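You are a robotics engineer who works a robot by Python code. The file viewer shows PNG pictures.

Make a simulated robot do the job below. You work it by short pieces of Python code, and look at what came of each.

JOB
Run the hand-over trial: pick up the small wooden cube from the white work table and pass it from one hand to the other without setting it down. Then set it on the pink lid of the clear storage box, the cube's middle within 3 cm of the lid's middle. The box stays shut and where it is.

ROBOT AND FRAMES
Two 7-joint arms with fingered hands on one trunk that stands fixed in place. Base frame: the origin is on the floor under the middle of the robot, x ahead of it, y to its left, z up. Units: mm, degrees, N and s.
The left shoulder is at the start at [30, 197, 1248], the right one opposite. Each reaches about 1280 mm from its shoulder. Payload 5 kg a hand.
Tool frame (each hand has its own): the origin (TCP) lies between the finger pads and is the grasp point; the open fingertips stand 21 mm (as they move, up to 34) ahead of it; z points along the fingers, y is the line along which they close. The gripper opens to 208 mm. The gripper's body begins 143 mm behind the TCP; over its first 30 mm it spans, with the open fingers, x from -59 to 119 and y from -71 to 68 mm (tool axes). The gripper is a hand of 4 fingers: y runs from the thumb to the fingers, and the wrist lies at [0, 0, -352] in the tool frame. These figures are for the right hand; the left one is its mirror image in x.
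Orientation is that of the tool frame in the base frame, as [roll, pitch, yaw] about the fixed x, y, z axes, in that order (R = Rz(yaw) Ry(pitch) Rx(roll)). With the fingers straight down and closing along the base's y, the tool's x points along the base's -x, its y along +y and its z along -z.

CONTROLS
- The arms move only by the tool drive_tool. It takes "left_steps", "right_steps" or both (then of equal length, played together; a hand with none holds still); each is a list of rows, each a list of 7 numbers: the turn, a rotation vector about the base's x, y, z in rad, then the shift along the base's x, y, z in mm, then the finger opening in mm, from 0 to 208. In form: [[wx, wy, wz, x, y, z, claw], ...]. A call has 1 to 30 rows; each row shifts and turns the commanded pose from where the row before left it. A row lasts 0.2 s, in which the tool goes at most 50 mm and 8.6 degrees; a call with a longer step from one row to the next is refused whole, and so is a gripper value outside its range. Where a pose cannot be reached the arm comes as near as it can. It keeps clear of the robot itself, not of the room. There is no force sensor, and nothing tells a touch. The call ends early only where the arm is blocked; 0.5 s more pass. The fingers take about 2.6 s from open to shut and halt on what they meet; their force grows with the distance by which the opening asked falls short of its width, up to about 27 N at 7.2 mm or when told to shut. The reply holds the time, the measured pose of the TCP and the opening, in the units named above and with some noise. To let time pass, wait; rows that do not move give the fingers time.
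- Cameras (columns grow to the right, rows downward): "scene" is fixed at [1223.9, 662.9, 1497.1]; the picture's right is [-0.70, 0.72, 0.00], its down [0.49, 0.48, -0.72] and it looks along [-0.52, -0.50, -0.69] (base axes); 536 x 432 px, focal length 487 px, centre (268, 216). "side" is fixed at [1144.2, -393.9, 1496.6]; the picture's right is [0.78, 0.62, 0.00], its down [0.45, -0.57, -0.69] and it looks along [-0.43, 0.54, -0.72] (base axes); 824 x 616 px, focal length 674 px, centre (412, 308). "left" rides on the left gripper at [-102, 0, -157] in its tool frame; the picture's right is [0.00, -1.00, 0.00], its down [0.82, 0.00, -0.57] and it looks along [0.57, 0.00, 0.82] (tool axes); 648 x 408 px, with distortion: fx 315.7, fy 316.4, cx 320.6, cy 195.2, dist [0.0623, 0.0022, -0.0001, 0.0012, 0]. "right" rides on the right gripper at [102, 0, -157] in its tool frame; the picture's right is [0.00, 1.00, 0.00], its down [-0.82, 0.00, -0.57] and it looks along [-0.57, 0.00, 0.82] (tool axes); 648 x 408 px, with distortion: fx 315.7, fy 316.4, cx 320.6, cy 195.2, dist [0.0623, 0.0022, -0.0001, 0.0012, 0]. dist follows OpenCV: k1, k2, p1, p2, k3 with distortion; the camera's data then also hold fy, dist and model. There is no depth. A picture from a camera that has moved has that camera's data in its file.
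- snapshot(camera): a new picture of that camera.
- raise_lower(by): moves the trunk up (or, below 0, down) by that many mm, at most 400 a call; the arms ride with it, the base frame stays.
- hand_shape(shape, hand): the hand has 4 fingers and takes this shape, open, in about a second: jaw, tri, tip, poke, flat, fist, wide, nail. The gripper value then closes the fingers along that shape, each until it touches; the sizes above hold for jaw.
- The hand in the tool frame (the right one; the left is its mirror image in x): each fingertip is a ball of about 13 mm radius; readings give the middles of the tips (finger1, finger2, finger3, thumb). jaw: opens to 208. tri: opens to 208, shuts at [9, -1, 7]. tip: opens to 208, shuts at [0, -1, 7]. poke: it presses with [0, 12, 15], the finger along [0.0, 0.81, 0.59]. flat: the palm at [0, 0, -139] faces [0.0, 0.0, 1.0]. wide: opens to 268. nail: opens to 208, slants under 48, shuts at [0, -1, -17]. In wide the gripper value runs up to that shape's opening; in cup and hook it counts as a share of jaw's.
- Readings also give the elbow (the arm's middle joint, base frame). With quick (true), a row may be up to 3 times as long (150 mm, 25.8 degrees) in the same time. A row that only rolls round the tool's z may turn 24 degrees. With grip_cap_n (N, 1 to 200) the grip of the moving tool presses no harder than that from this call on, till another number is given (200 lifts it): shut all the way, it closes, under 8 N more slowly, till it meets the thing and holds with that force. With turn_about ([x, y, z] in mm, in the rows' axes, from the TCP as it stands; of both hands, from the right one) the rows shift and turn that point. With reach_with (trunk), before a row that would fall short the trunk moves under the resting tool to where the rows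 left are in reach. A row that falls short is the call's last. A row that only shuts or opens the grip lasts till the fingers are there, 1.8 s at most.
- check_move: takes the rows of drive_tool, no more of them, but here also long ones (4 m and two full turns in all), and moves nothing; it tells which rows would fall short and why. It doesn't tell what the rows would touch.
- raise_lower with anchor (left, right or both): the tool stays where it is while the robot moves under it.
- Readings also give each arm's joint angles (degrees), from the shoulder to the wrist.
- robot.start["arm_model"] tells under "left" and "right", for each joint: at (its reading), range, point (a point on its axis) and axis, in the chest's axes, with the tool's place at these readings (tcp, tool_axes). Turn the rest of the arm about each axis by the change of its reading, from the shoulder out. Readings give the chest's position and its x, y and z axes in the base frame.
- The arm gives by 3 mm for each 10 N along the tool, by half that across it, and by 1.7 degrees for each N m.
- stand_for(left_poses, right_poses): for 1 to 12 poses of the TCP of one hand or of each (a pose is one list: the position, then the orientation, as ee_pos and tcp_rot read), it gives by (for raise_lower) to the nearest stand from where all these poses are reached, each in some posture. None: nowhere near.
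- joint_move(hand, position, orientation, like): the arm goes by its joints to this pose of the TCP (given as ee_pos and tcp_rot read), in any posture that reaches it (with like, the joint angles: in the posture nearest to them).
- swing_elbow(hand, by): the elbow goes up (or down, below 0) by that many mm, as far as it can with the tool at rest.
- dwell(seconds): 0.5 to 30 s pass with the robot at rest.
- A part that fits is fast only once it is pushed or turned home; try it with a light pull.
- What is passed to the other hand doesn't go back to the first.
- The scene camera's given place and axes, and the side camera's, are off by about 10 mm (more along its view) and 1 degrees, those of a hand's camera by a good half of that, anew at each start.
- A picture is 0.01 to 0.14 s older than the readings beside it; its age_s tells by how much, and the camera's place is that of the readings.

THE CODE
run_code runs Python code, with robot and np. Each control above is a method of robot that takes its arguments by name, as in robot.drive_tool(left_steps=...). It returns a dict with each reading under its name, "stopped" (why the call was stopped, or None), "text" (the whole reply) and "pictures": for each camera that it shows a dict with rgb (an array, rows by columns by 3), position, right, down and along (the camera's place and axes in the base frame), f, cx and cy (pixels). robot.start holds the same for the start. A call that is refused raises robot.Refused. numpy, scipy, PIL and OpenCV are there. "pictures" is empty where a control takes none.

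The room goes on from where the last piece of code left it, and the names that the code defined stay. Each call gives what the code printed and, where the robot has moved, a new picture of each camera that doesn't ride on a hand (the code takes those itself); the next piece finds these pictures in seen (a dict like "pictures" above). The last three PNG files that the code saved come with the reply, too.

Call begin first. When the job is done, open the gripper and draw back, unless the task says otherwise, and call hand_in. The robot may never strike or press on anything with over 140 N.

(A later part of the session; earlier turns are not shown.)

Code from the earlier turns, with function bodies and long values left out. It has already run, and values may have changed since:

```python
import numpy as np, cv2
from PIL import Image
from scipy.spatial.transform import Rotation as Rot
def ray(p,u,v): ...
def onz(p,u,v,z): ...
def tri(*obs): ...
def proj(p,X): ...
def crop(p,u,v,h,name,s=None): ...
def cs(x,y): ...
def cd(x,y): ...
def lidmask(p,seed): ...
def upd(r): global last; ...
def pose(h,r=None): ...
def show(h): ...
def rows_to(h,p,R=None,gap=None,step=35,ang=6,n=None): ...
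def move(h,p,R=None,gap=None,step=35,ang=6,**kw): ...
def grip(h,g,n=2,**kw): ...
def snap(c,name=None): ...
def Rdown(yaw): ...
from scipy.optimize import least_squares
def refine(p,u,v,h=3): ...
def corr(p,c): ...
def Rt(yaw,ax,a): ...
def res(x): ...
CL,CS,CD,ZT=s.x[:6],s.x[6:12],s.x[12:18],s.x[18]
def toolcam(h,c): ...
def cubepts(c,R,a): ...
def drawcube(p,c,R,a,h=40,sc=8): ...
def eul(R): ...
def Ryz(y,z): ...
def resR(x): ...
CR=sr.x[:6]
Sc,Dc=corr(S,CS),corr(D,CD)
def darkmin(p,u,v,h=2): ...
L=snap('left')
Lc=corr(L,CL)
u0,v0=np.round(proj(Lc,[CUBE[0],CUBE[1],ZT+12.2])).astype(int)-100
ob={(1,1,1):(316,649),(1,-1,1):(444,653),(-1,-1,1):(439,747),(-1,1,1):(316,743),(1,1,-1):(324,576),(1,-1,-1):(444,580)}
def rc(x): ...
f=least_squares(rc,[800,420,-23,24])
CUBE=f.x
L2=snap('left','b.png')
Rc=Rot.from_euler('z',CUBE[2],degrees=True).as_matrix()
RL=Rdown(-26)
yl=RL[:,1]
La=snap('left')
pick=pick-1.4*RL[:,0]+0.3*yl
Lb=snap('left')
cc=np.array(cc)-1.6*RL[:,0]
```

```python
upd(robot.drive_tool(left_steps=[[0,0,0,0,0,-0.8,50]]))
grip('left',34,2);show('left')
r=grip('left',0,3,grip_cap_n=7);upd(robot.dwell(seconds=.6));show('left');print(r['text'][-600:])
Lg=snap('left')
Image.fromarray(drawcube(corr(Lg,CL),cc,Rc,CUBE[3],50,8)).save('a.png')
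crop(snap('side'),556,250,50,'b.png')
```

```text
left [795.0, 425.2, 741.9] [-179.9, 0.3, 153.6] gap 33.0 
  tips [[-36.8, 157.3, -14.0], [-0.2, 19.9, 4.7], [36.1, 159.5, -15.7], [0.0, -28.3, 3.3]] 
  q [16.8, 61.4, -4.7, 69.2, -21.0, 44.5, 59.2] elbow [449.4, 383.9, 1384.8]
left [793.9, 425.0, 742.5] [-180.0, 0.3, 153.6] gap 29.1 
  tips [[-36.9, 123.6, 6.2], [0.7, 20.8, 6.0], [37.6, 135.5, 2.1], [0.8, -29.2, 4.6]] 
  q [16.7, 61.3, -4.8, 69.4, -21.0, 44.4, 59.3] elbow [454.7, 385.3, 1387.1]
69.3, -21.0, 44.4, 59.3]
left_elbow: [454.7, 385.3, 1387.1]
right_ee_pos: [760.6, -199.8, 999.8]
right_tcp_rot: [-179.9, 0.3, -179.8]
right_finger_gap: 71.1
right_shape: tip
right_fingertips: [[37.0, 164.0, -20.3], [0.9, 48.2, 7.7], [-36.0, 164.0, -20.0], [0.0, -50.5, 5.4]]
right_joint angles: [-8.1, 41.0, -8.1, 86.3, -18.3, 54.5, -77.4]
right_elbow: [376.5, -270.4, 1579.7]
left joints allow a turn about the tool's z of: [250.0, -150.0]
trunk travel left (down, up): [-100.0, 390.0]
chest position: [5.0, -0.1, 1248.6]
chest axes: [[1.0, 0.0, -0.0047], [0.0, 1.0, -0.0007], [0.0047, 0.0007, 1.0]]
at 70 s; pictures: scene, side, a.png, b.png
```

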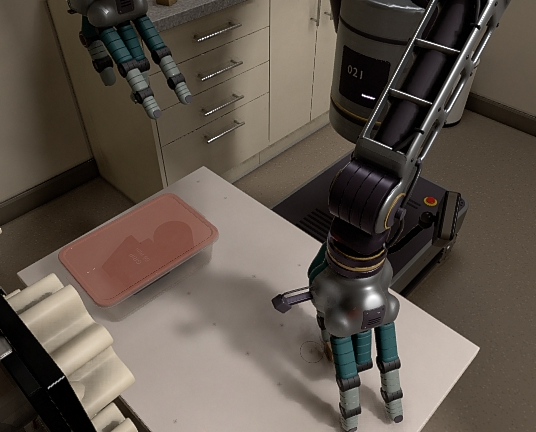

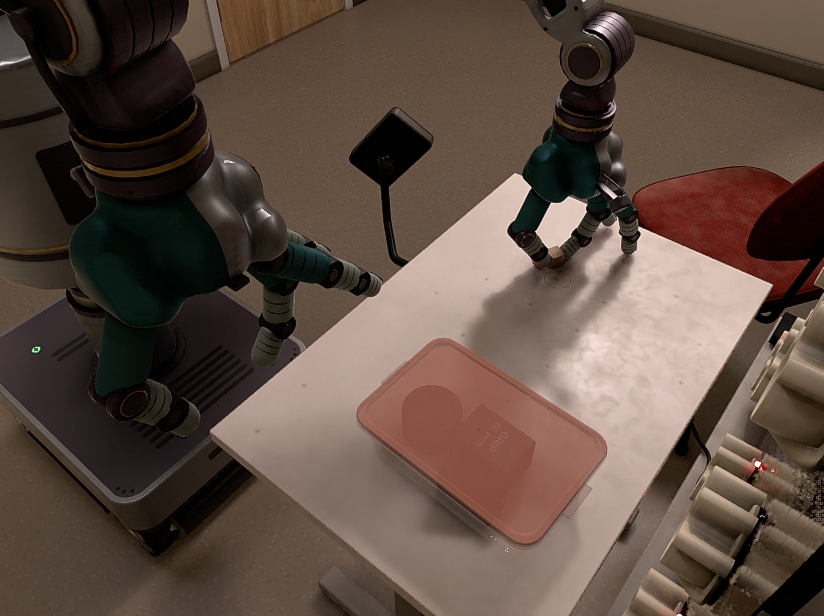

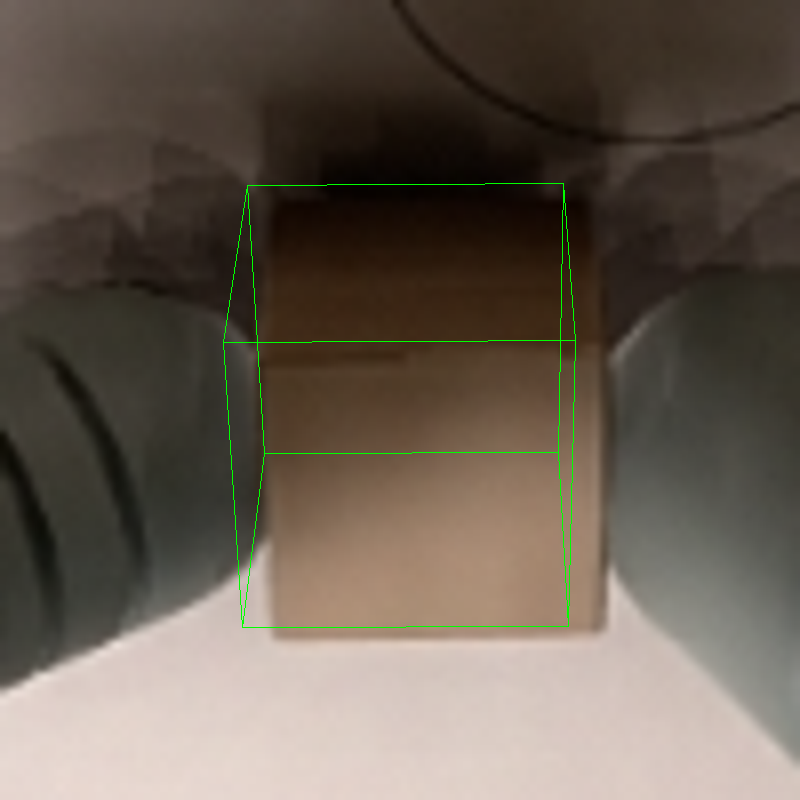

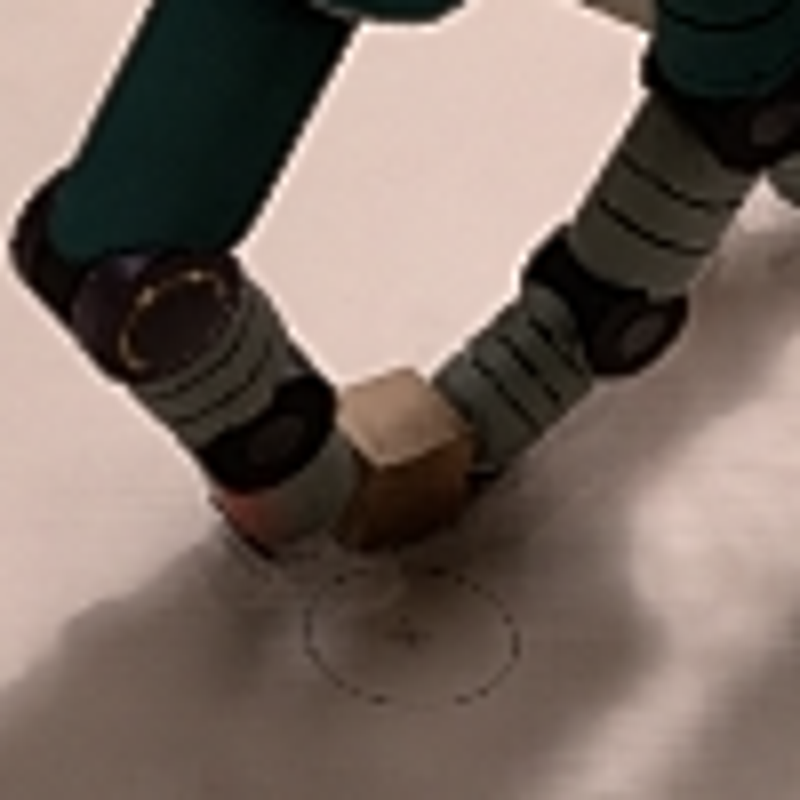

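```python
p,R=pose('left')
move('left',p+[0,0,30],step=6);show('left')
move('left',p+[0,0,100],step=15);upd(robot.dwell(seconds=1));show('left')
Lg=snap('left','a.png')
crop(snap('side'),570,200,70,'b.png')
```

```text
left [794.5, 425.0, 771.7] [179.8, 0.1, 153.7] gap 28.8 
  tips [[-36.9, 123.6, 6.2], [0.7, 20.8, 6.0], [37.6, 135.5, 2.1], [0.2, -27.7, 3.9]] 
  q [15.8, 58.8, -5.0, 70.6, -20.8, 45.6, 59.4] elbow [444.6, 386.3, 1407.2]
left [793.0, 426.1, 841.3] [179.8, 0.1, 153.7] gap 28.9 
  tips [[-36.9, 123.6, 6.2], [0.7, 20.8, 6.0], [37.7, 135.0, 3.3], [0.2, -27.7, 3.9]] 
  q [14.1, 53.0, -5.1, 72.9, -19.9, 49.4, 59.1] elbow [426.4, 378.7, 1454.0]
at 74 s; pictures: scene, side, a.png, b.png
```

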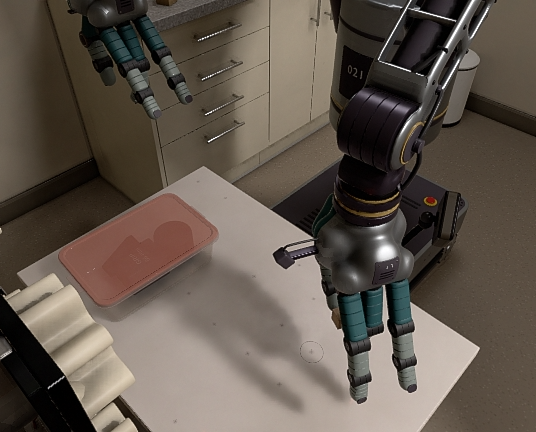

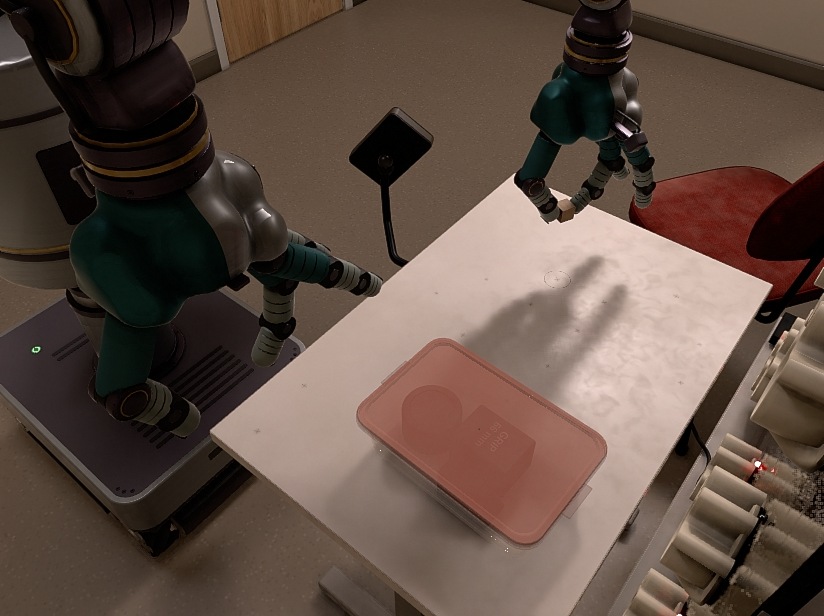

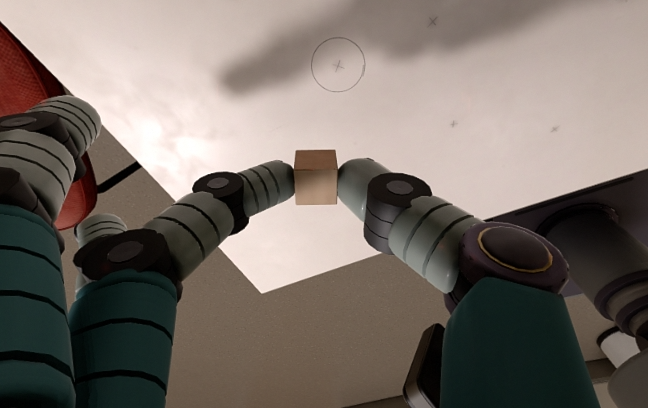

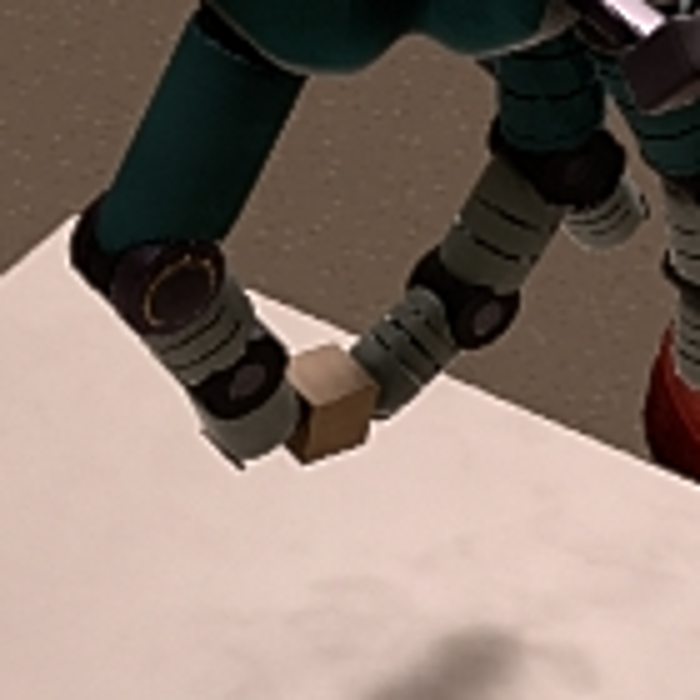

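```python
print('cabinet',onz(Sc,163,205,0),onz(Sc,150,35,900),onz(Sc,100,172,0))
HL=Ryz([0,0,-1],[0,-1,0]);HR=Ryz([1,0,0],[0,1,0])
H=np.array([780,230,990.])
print(robot.check_move(right_steps=rows_to('right',H-[0,20,0],HR,n=15))['text'])
move('left',[790,380,960],step=25);show('left')
print(robot.check_move(left_steps=rows_to('left',H,HL,n=15))['text'])
move('left',H,HL,step=20,ang=4);upd(robot.dwell(seconds=.6));show('left')
Lh=snap('left','a.png')
```

```text
cabinet [ 355.65 -834.45    0.  ] [ 440.29 -569.49  900.  ] [  424.13 -1254.09     0.  ]
every row is in reach
right fingertips at the last pose, as now bent (base frame): [[944.0, 189.0, 1026.0], [828.0, 217.0, 989.0], [944.0, 189.0, 952.0], [729.0, 215.0, 990.0]]
left [791.9, 378.0, 961.5] [179.7, 0.1, 153.7] gap 28.9 
  tips [[-36.9, 123.6, 6.2], [0.7, 20.8, 6.0], [37.7, 135.0, 3.3], [0.2, -27.7, 3.9]] 
  q [7.9, 44.1, -5.0, 76.2, -19.5, 56.7, 62.6] elbow [389.3, 354.9, 1525.4]
every row is in reach
left fingertips at the last pose, as now bent (base frame): [[816.0, 225.0, 865.0], [779.0, 225.0, 968.0], [742.0, 228.0, 854.0], [779.0, 227.0, 1017.0]]
left [780.3, 231.7, 989.5] [-89.8, -0.3, -179.9] gap 24.9 
  tips [[-36.9, 123.6, 6.2], [-0.3, 21.6, 7.4], [36.7, 133.6, 2.8], [0.2, -26.9, 3.7]] 
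  q [40.9, 76.4, 26.0, 47.6, 34.0, 96.0, 56.1] elbow [401.7, 500.2, 1215.8]
at 81 s; pictures: scene, side, a.png
```

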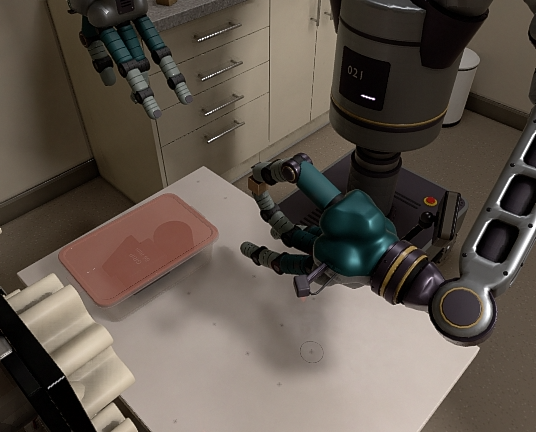

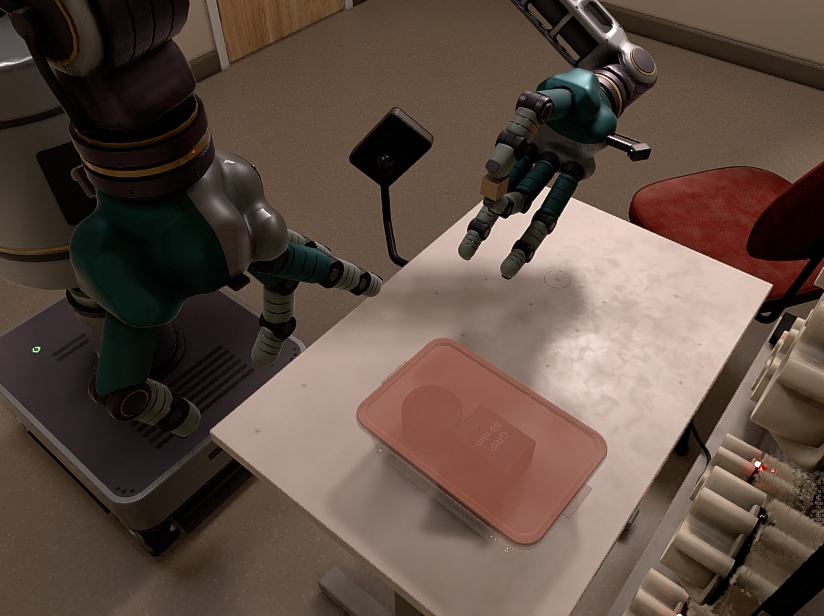

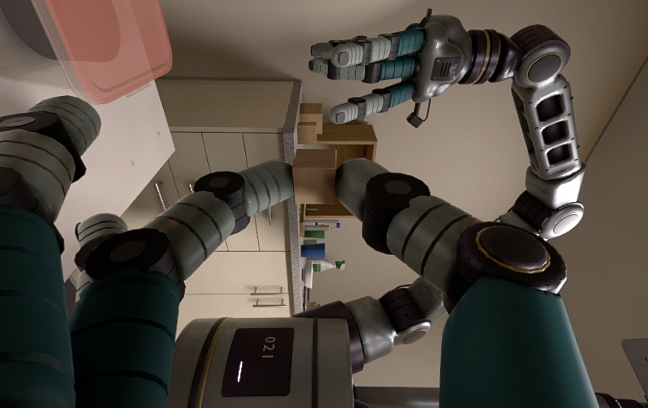

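```python
move('right',[780,20,1000],HR,gap=60,step=20,ang=5);show('right')
move('right',[780,100,992],HR,step=20);upd(robot.dwell(seconds=.8));show('right');show('left')
Lh=snap('left');Rh=snap('right')
Image.fromarray(np.vstack([Lh['rgb'],Rh['rgb']])).save('a.png')
pl,Rl=pose('left');ct=np.array([0,-2.3,11.7]);cw=pl+Rl@ct;print(cw)
Sh=snap('scene');Dh=snap('side')
def four(cw,Rw,cams_,hs=(40,40,20,20)):
    ims=[drawcube(c_,cw,Rw,24.6,h,480//(2*h)) for c_,h in zip(cams_,hs)]
    return np.vstack([np.hstack(ims[:2]),np.hstack(ims[2:])])
Image.fromarray(four(cw,Rl,[corr(Lh,CL),corr(Rh,CR),corr(Sh,CS),corr(Dh,CD)])).save('b.png')
```

```text
right [781.3, 21.2, 1000.1] [-54.0, -89.6, -36.1] gap 58.7 
  tips [[36.5, 163.8, -19.2], [0.1, 42.0, 9.0], [-36.0, 164.0, -20.0], [-1.0, -44.7, 6.2]] 
  q [24.3, 69.9, 14.8, 71.9, 53.5, 76.8, -47.8] elbow [456.8, -410.1, 1304.7]
right [779.6, 98.9, 991.3] [-179.0, -89.7, 89.1] gap 58.7 
  tips [[36.5, 163.8, -19.2], [0.1, 42.0, 9.0], [-36.0, 164.0, -20.0], [-1.0, -44.7, 6.2]] 
  q [20.7, 71.7, 17.0, 74.2, 55.4, 70.2, -49.8] elbow [469.8, -376.8, 1299.8]
left [780.1, 231.7, 989.3] [-89.8, -0.3, -179.9] gap 22.9 
  tips [[-36.9, 123.6, 6.2], [0.0, 19.5, 6.7], [36.7, 133.6, 2.8], [0.0, -27.3, 5.7]] 
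  q [41.0, 76.2, 26.0, 47.9, 34.0, 95.9, 56.0] elbow [400.1, 503.5, 1217.4]
[780.13 220.01 991.64]
at 89 s; pictures: scene, side, a.png, b.png
```

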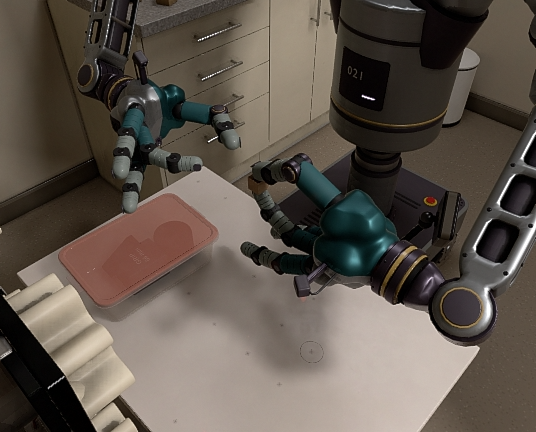

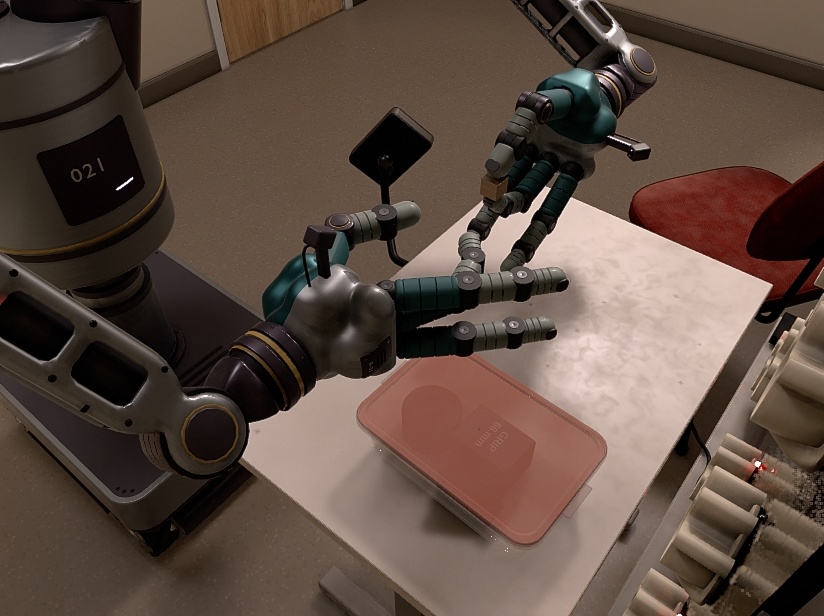

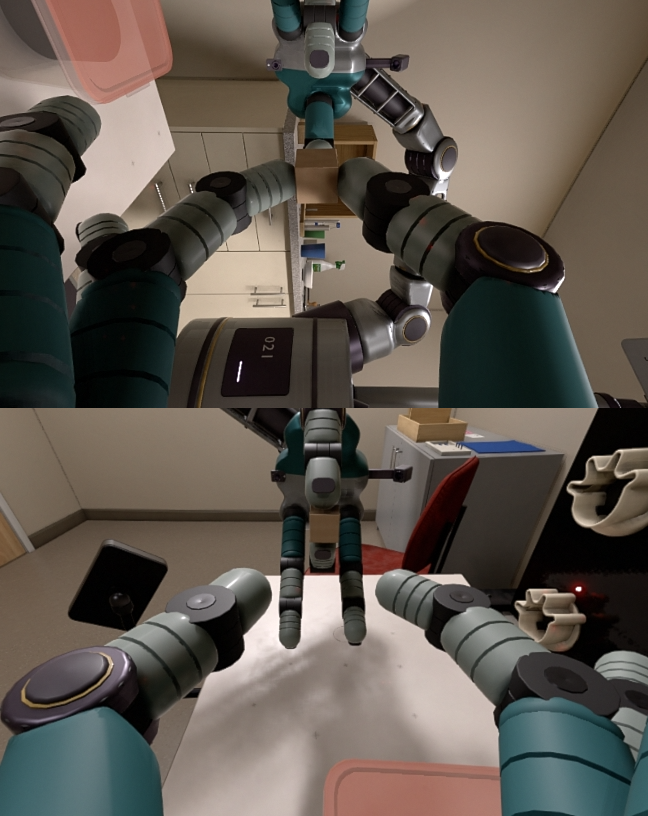

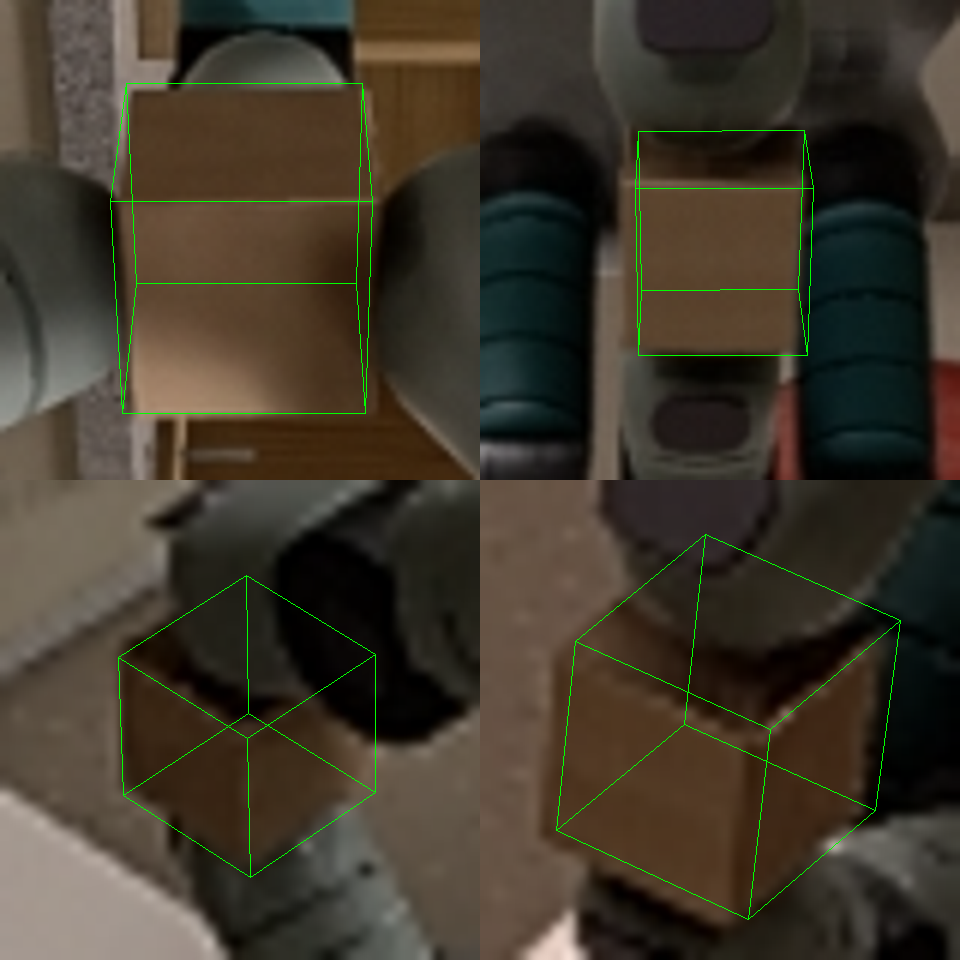

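```python
cw=np.array([778.5,220,992.3])
tgt=cw-HR@np.array([0,-2,11.7]);print(tgt)
move('right',tgt-[0,60,0],HR,step=15);move('right',tgt-[0,28,0],HR,step=8);upd(robot.dwell(seconds=.6));show('right');show('left')
def look(cw,Rw,name='b.png',hs=(80,80,40,60)):
    global Lh,Rh,Sh,Dh
    Lh=snap('left');Rh=snap('right');Sh=snap('scene');Dh=snap('side')
    Image.fromarray(four(cw,Rw,[corr(Lh,CL),corr(Rh,CR),corr(Sh,CS),corr(Dh,CD)],hs)).save(name)
look(cw,Rl)
```

```text
[780.5 208.3 992.3]
right [779.6, 178.0, 991.7] [65.4, -89.7, -155.3] gap 58.7 
  tips [[36.5, 163.8, -19.2], [0.1, 42.0, 9.0], [-36.0, 164.0, -20.0], [-1.0, -44.7, 6.2]] 
  q [16.3, 74.4, 18.9, 74.2, 58.2, 65.2, -51.3] elbow [486.7, -340.1, 1292.0]
left [780.2, 231.7, 989.4] [-89.8, -0.3, -179.9] gap 22.8 
  tips [[-36.9, 123.6, 6.2], [0.0, 19.5, 6.7], [36.7, 133.6, 2.8], [-0.2, -28.1, 5.0]] 
  q [41.0, 76.1, 26.0, 48.0, 34.0, 95.8, 56.0] elbow [400.1, 503.5, 1217.4]
at 92 s; pictures: scene, side, b.png
```

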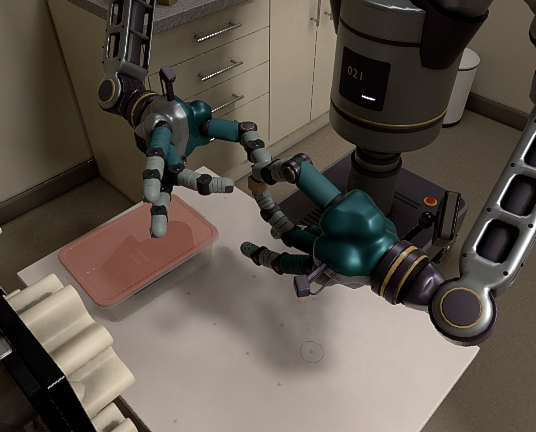

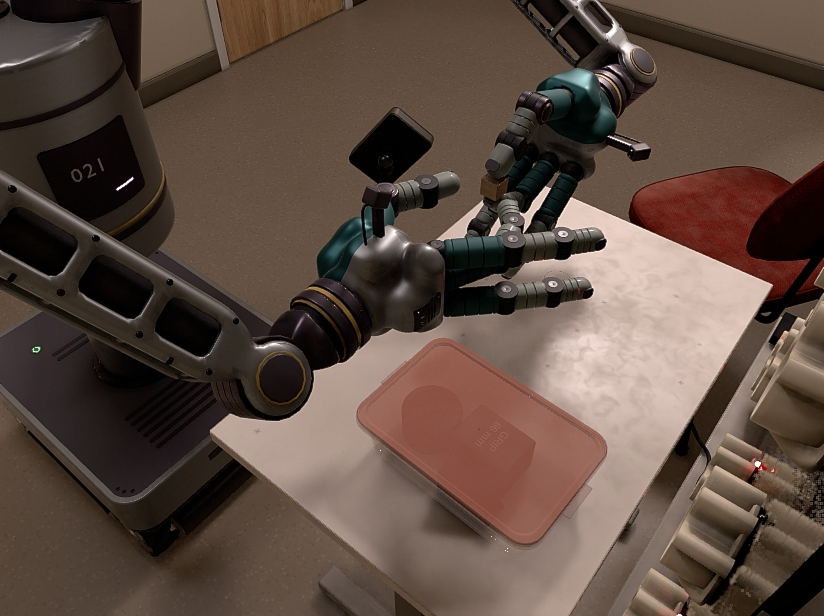

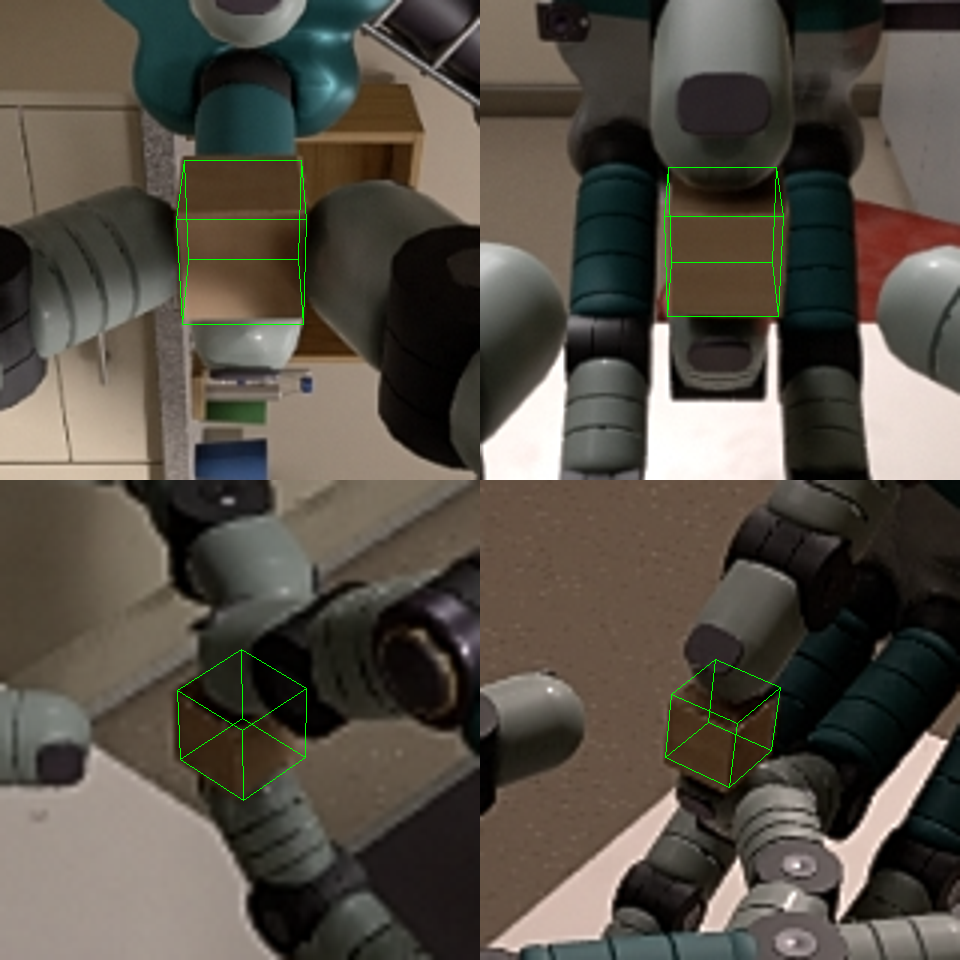

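```python
tgt=np.array([780.3,208.0,991.8])
move('right',tgt,HR,step=6);upd(robot.dwell(seconds=.5));show('right')
grip('right',46,3);upd(robot.dwell(seconds=.8));show('right');show('left')
look(cw,Rl)
```

```text
right [780.1, 208.9, 992.0] [66.8, -89.7, -157.0] gap 58.7 
  tips [[36.5, 163.8, -19.2], [0.1, 42.0, 9.0], [-36.0, 164.0, -20.0], [-1.0, -44.7, 6.2]] 
  q [14.7, 75.5, 19.8, 73.8, 59.0, 63.2, -51.5] elbow [489.9, -324.5, 1284.7]
right [780.1, 208.8, 992.0] [66.4, -89.7, -156.4] gap 44.7 
  tips [[36.8, 164.3, -19.9], [0.5, 36.6, 9.0], [-36.0, 164.0, -20.0], [0.0, -37.9, 6.4]] 
  q [14.7, 75.5, 19.8, 73.8, 59.0, 63.2, -51.5] elbow [491.9, -322.2, 1284.3]
left [780.2, 231.6, 989.3] [-89.8, -0.3, -179.9] gap 22.6 
  tips [[-36.9, 123.6, 6.2], [0.2, 20.8, 7.7], [36.7, 133.6, 2.8], [-0.2, -28.1, 5.0]] 
  q [41.0, 76.1, 26.0, 48.0, 34.0, 95.8, 56.0] elbow [400.1, 503.5, 1217.4]
at 96 s; pictures: scene, side, b.png
```

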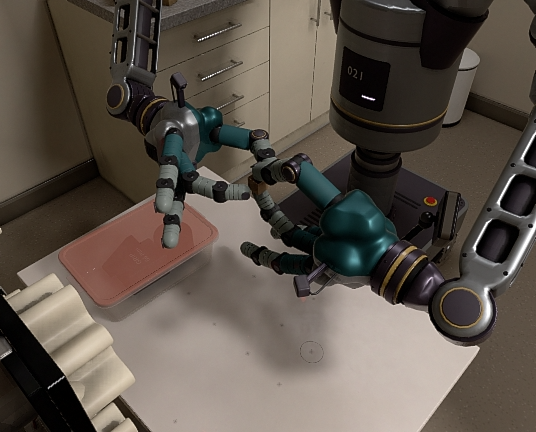

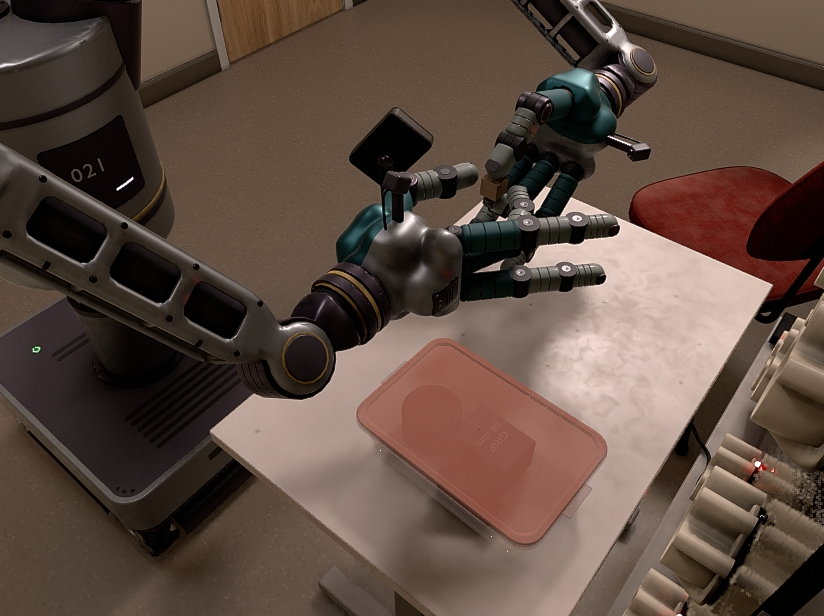

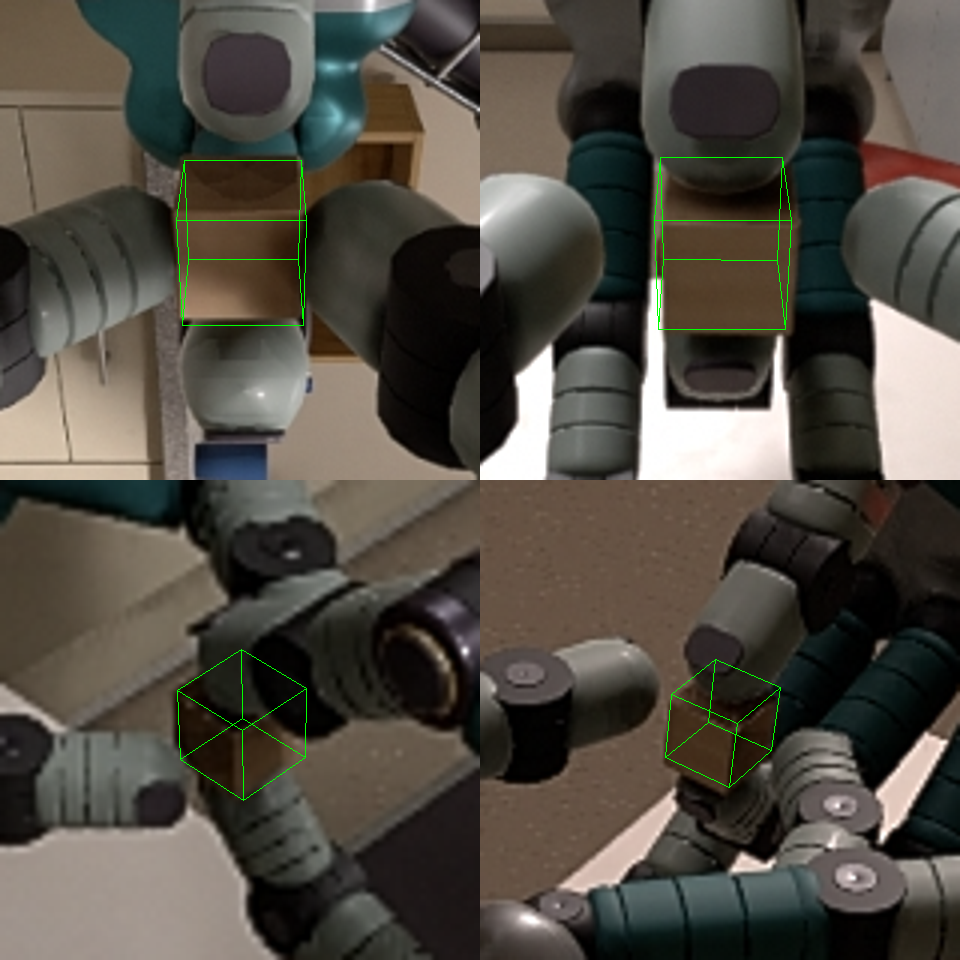

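```python
upd(robot.drive_tool(right_steps=[[0,0,0,0.6,-2.3,-1.0,46]]));upd(robot.dwell(seconds=.5));show('right')
R1=snap('right')
grip('right',0,4,grip_cap_n=7);upd(robot.dwell(seconds=1));show('right');show('left')
look(cw,Rl)
Image.fromarray(np.vstack([R1['rgb'],Rh['rgb']])).save('a.png')
```

```text
right [781.6, 208.2, 991.2] [65.4, -89.7, -155.6] gap 44.7 
  tips [[36.8, 164.3, -19.9], [0.5, 36.6, 9.0], [-36.0, 164.0, -20.0], [0.0, -37.9, 6.4]] 
  q [14.8, 75.6, 19.8, 73.6, 58.8, 63.4, -51.4] elbow [490.1, -326.2, 1288.2]
right [781.8, 208.3, 991.2] [66.1, -89.6, -156.2] gap 20.5 
  tips [[36.5, 127.5, 4.9], [0.3, 22.6, 8.6], [-37.0, 125.2, 6.6], [0.3, -26.1, 5.0]] 
  q [14.8, 75.6, 19.8, 73.6, 58.9, 63.4, -51.4] elbow [490.1, -326.2, 1288.2]
left [779.9, 231.5, 989.3] [-89.8, -0.3, -179.9] gap 22.6 
  tips [[-36.9, 123.6, 6.2], [0.2, 20.8, 7.7], [36.7, 133.6, 2.8], [-0.2, -28.1, 5.0]] 
  q [41.0, 76.1, 26.0, 48.1, 34.0, 95.8, 56.0] elbow [400.1, 503.5, 1217.4]
at 101 s; pictures: scene, side, b.png, a.png
```

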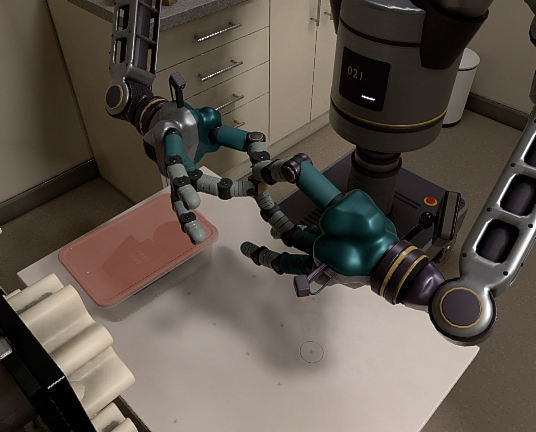

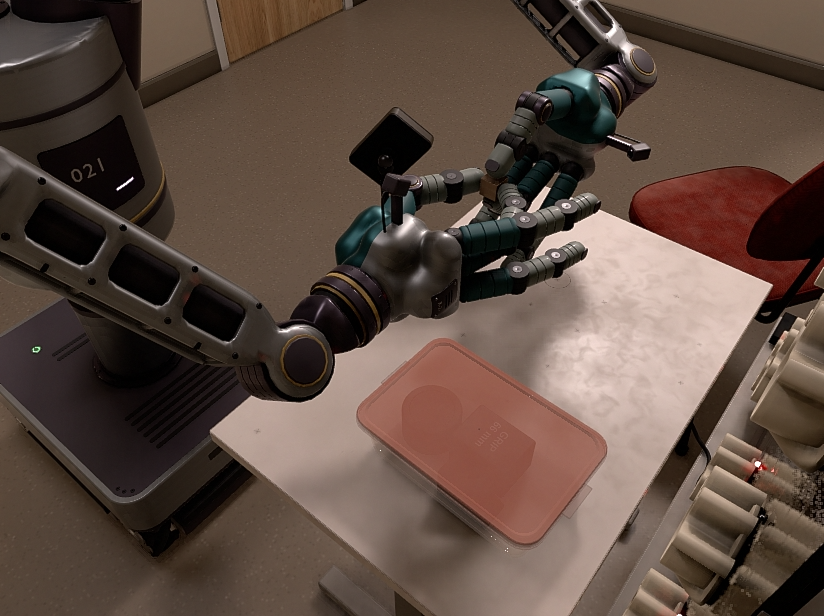

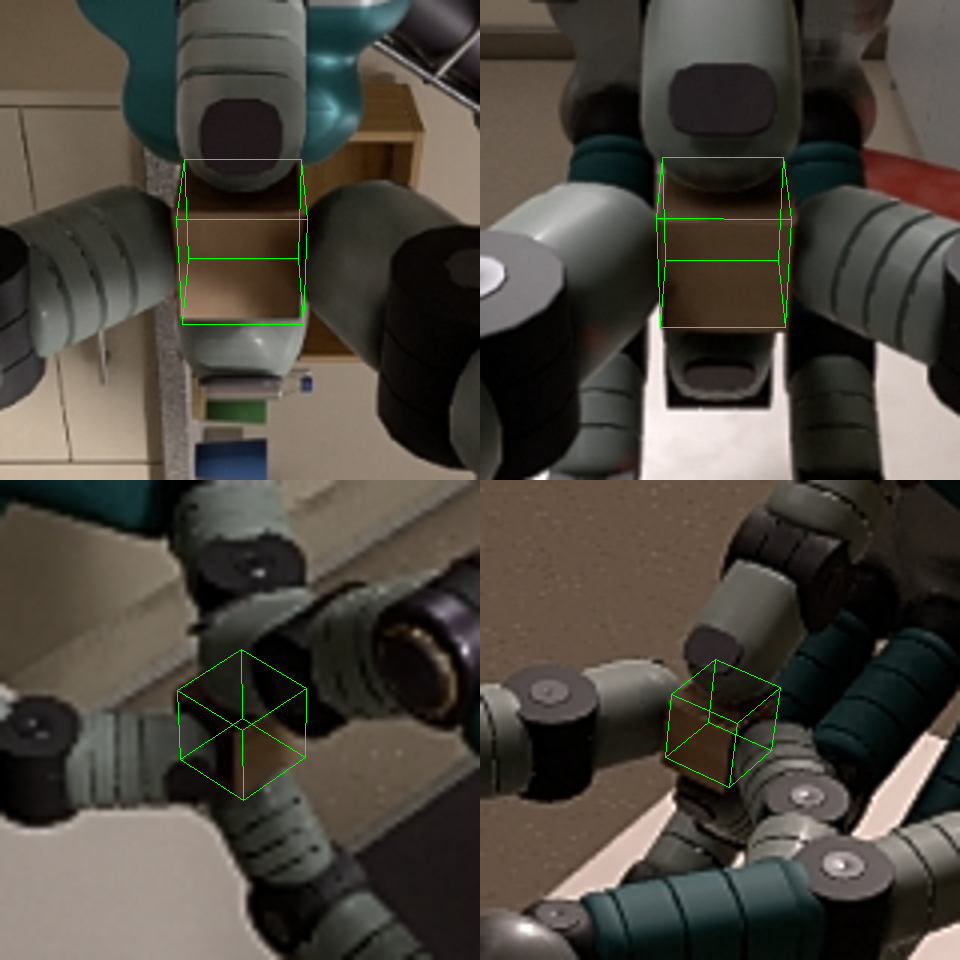

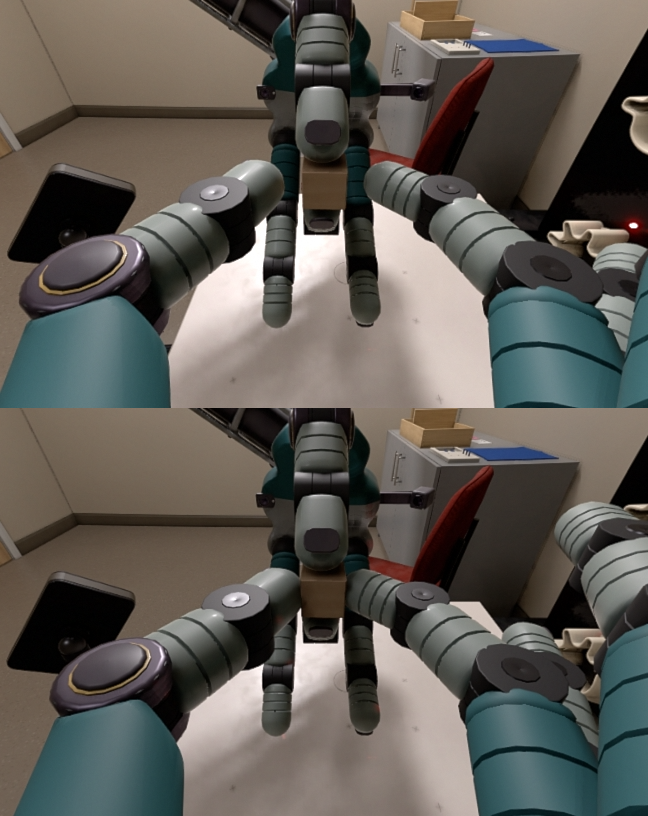

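```python
grip('left',60,3);upd(robot.dwell(seconds=.8));show('left');show('right')
look(cw,Rl)
```

```text
left [780.2, 231.6, 989.3] [-89.8, -0.3, -179.9] gap 59.7 
  tips [[-37.1, 163.9, -19.4], [0.3, 42.1, 8.0], [37.1, 160.9, -17.2], [0.0, -44.7, 5.7]] 
  q [41.0, 76.1, 26.0, 48.0, 34.0, 95.8, 56.0] elbow [400.1, 503.5, 1217.4]
right [781.5, 208.2, 991.1] [66.5, -89.7, -156.5] gap 20.0 
  tips [[36.7, 124.3, 5.8], [0.3, 22.6, 8.6], [-36.2, 123.5, 5.7], [0.6, -27.0, 4.6]] 
  q [14.8, 75.6, 19.7, 73.6, 58.8, 63.4, -51.4] elbow [490.1, -326.2, 1288.2]
at 103 s; pictures: scene, side, b.png
```

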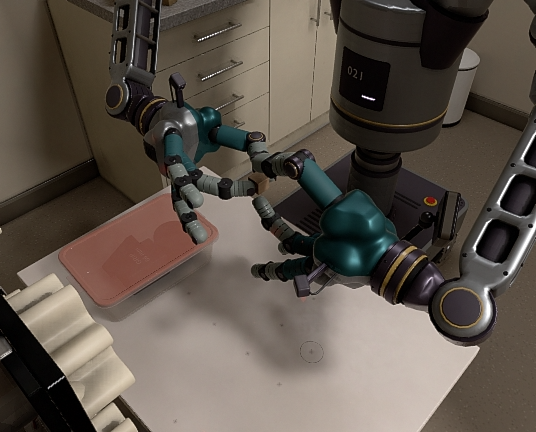

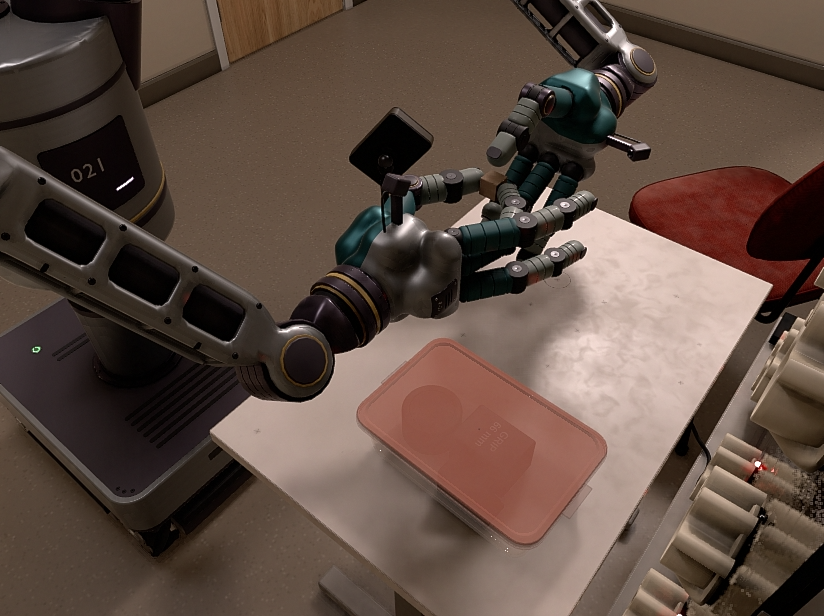

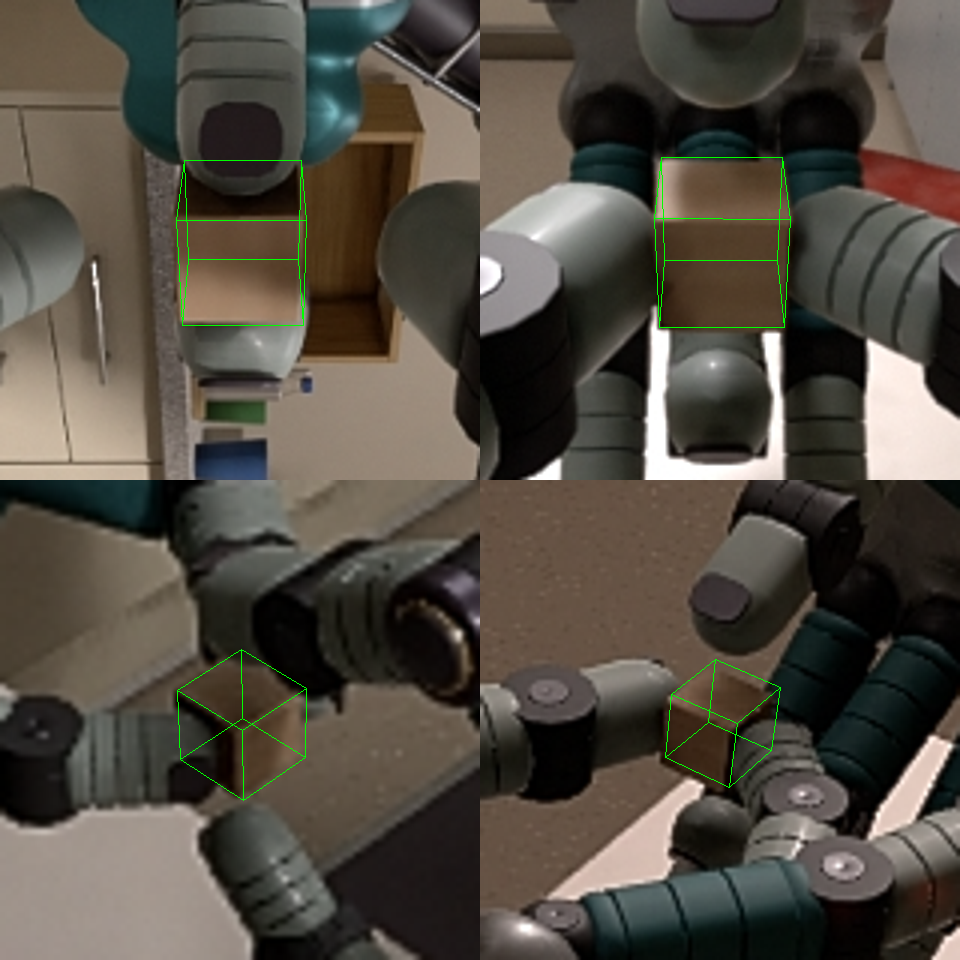

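```python
move('left',[778,300,990],step=12);show('left')
move('left',[720,520,1000],Rdown(0),step=25,ang=5);show('left')
RP=Rdown(0)
print(robot.check_move(right_steps=rows_to('right',[880,20,930],RP,n=15))['text'])
move('right',[860,40,950],RP,step=20,ang=4);show('right')
move('right',[912,19.5,880],RP,step=15);upd(robot.dwell(seconds=.8));show('right')
pr,Rr=pose('right');ctR=np.array([-1,-2.5,11.2]);cw=pr+Rr@ctR
Rh=snap('right','a.png');Sh=snap('scene');Dh=snap('side')
Image.fromarray(np.hstack([drawcube(c_,cw,Rr,24.6,h,480//(2*h)) for c_,h in zip([corr(Rh,CR),corr(Sh,CS),corr(Dh,CD)],(60,30,40))])).save('b.png')
```

```text
left [775.0, 298.4, 990.3] [-89.7, -0.3, -180.0] gap 59.7 
  tips [[-37.1, 163.9, -19.4], [0.3, 42.1, 8.0], [37.1, 160.9, -17.2], [0.0, -44.7, 5.7]] 
  q [41.7, 80.1, 25.4, 34.6, 33.8, 105.5, 59.9] elbow [397.9, 497.5, 1183.1]
left [721.5, 520.8, 998.7] [179.6, -0.2, 180.0] gap 59.4 
  tips [[-37.1, 163.9, -19.4], [0.3, 42.1, 8.0], [37.1, 160.9, -17.2], [0.0, -44.7, 5.7]] 
  q [16.7, 36.3, -6.7, 79.1, -17.6, 58.2, 76.6] elbow [334.2, 409.2, 1552.0]
every row is in reach
right fingertips at the last pose, as now bent (base frame): [[841.0, 144.0, 924.0], [878.0, 42.0, 921.0], [915.0, 144.0, 924.0], [878.0, -7.0, 925.0]]
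right [857.5, 40.1, 950.8] [180.0, 0.1, -179.9] gap 19.9 
  tips [[36.7, 124.3, 5.8], [0.3, 22.6, 8.6], [-36.2, 123.5, 5.7], [0.6, -27.0, 4.6]] 
  q [-23.6, 66.2, -16.4, 54.7, -4.7, 65.3, -71.9] elbow [453.1, -90.8, 1451.2]
right [913.9, 19.6, 881.3] [180.0, 0.1, -180.0] gap 19.9 
  tips [[36.7, 124.3, 5.8], [0.3, 22.6, 8.6], [-36.2, 123.5, 5.7], [0.6, -27.0, 4.6]] 
  q [-17.3, 78.6, -15.4, 35.7, -4.7, 70.6, -74.8] elbow [489.2, -94.8, 1343.1]
at 121 s; pictures: scene, side, a.png, b.png
```

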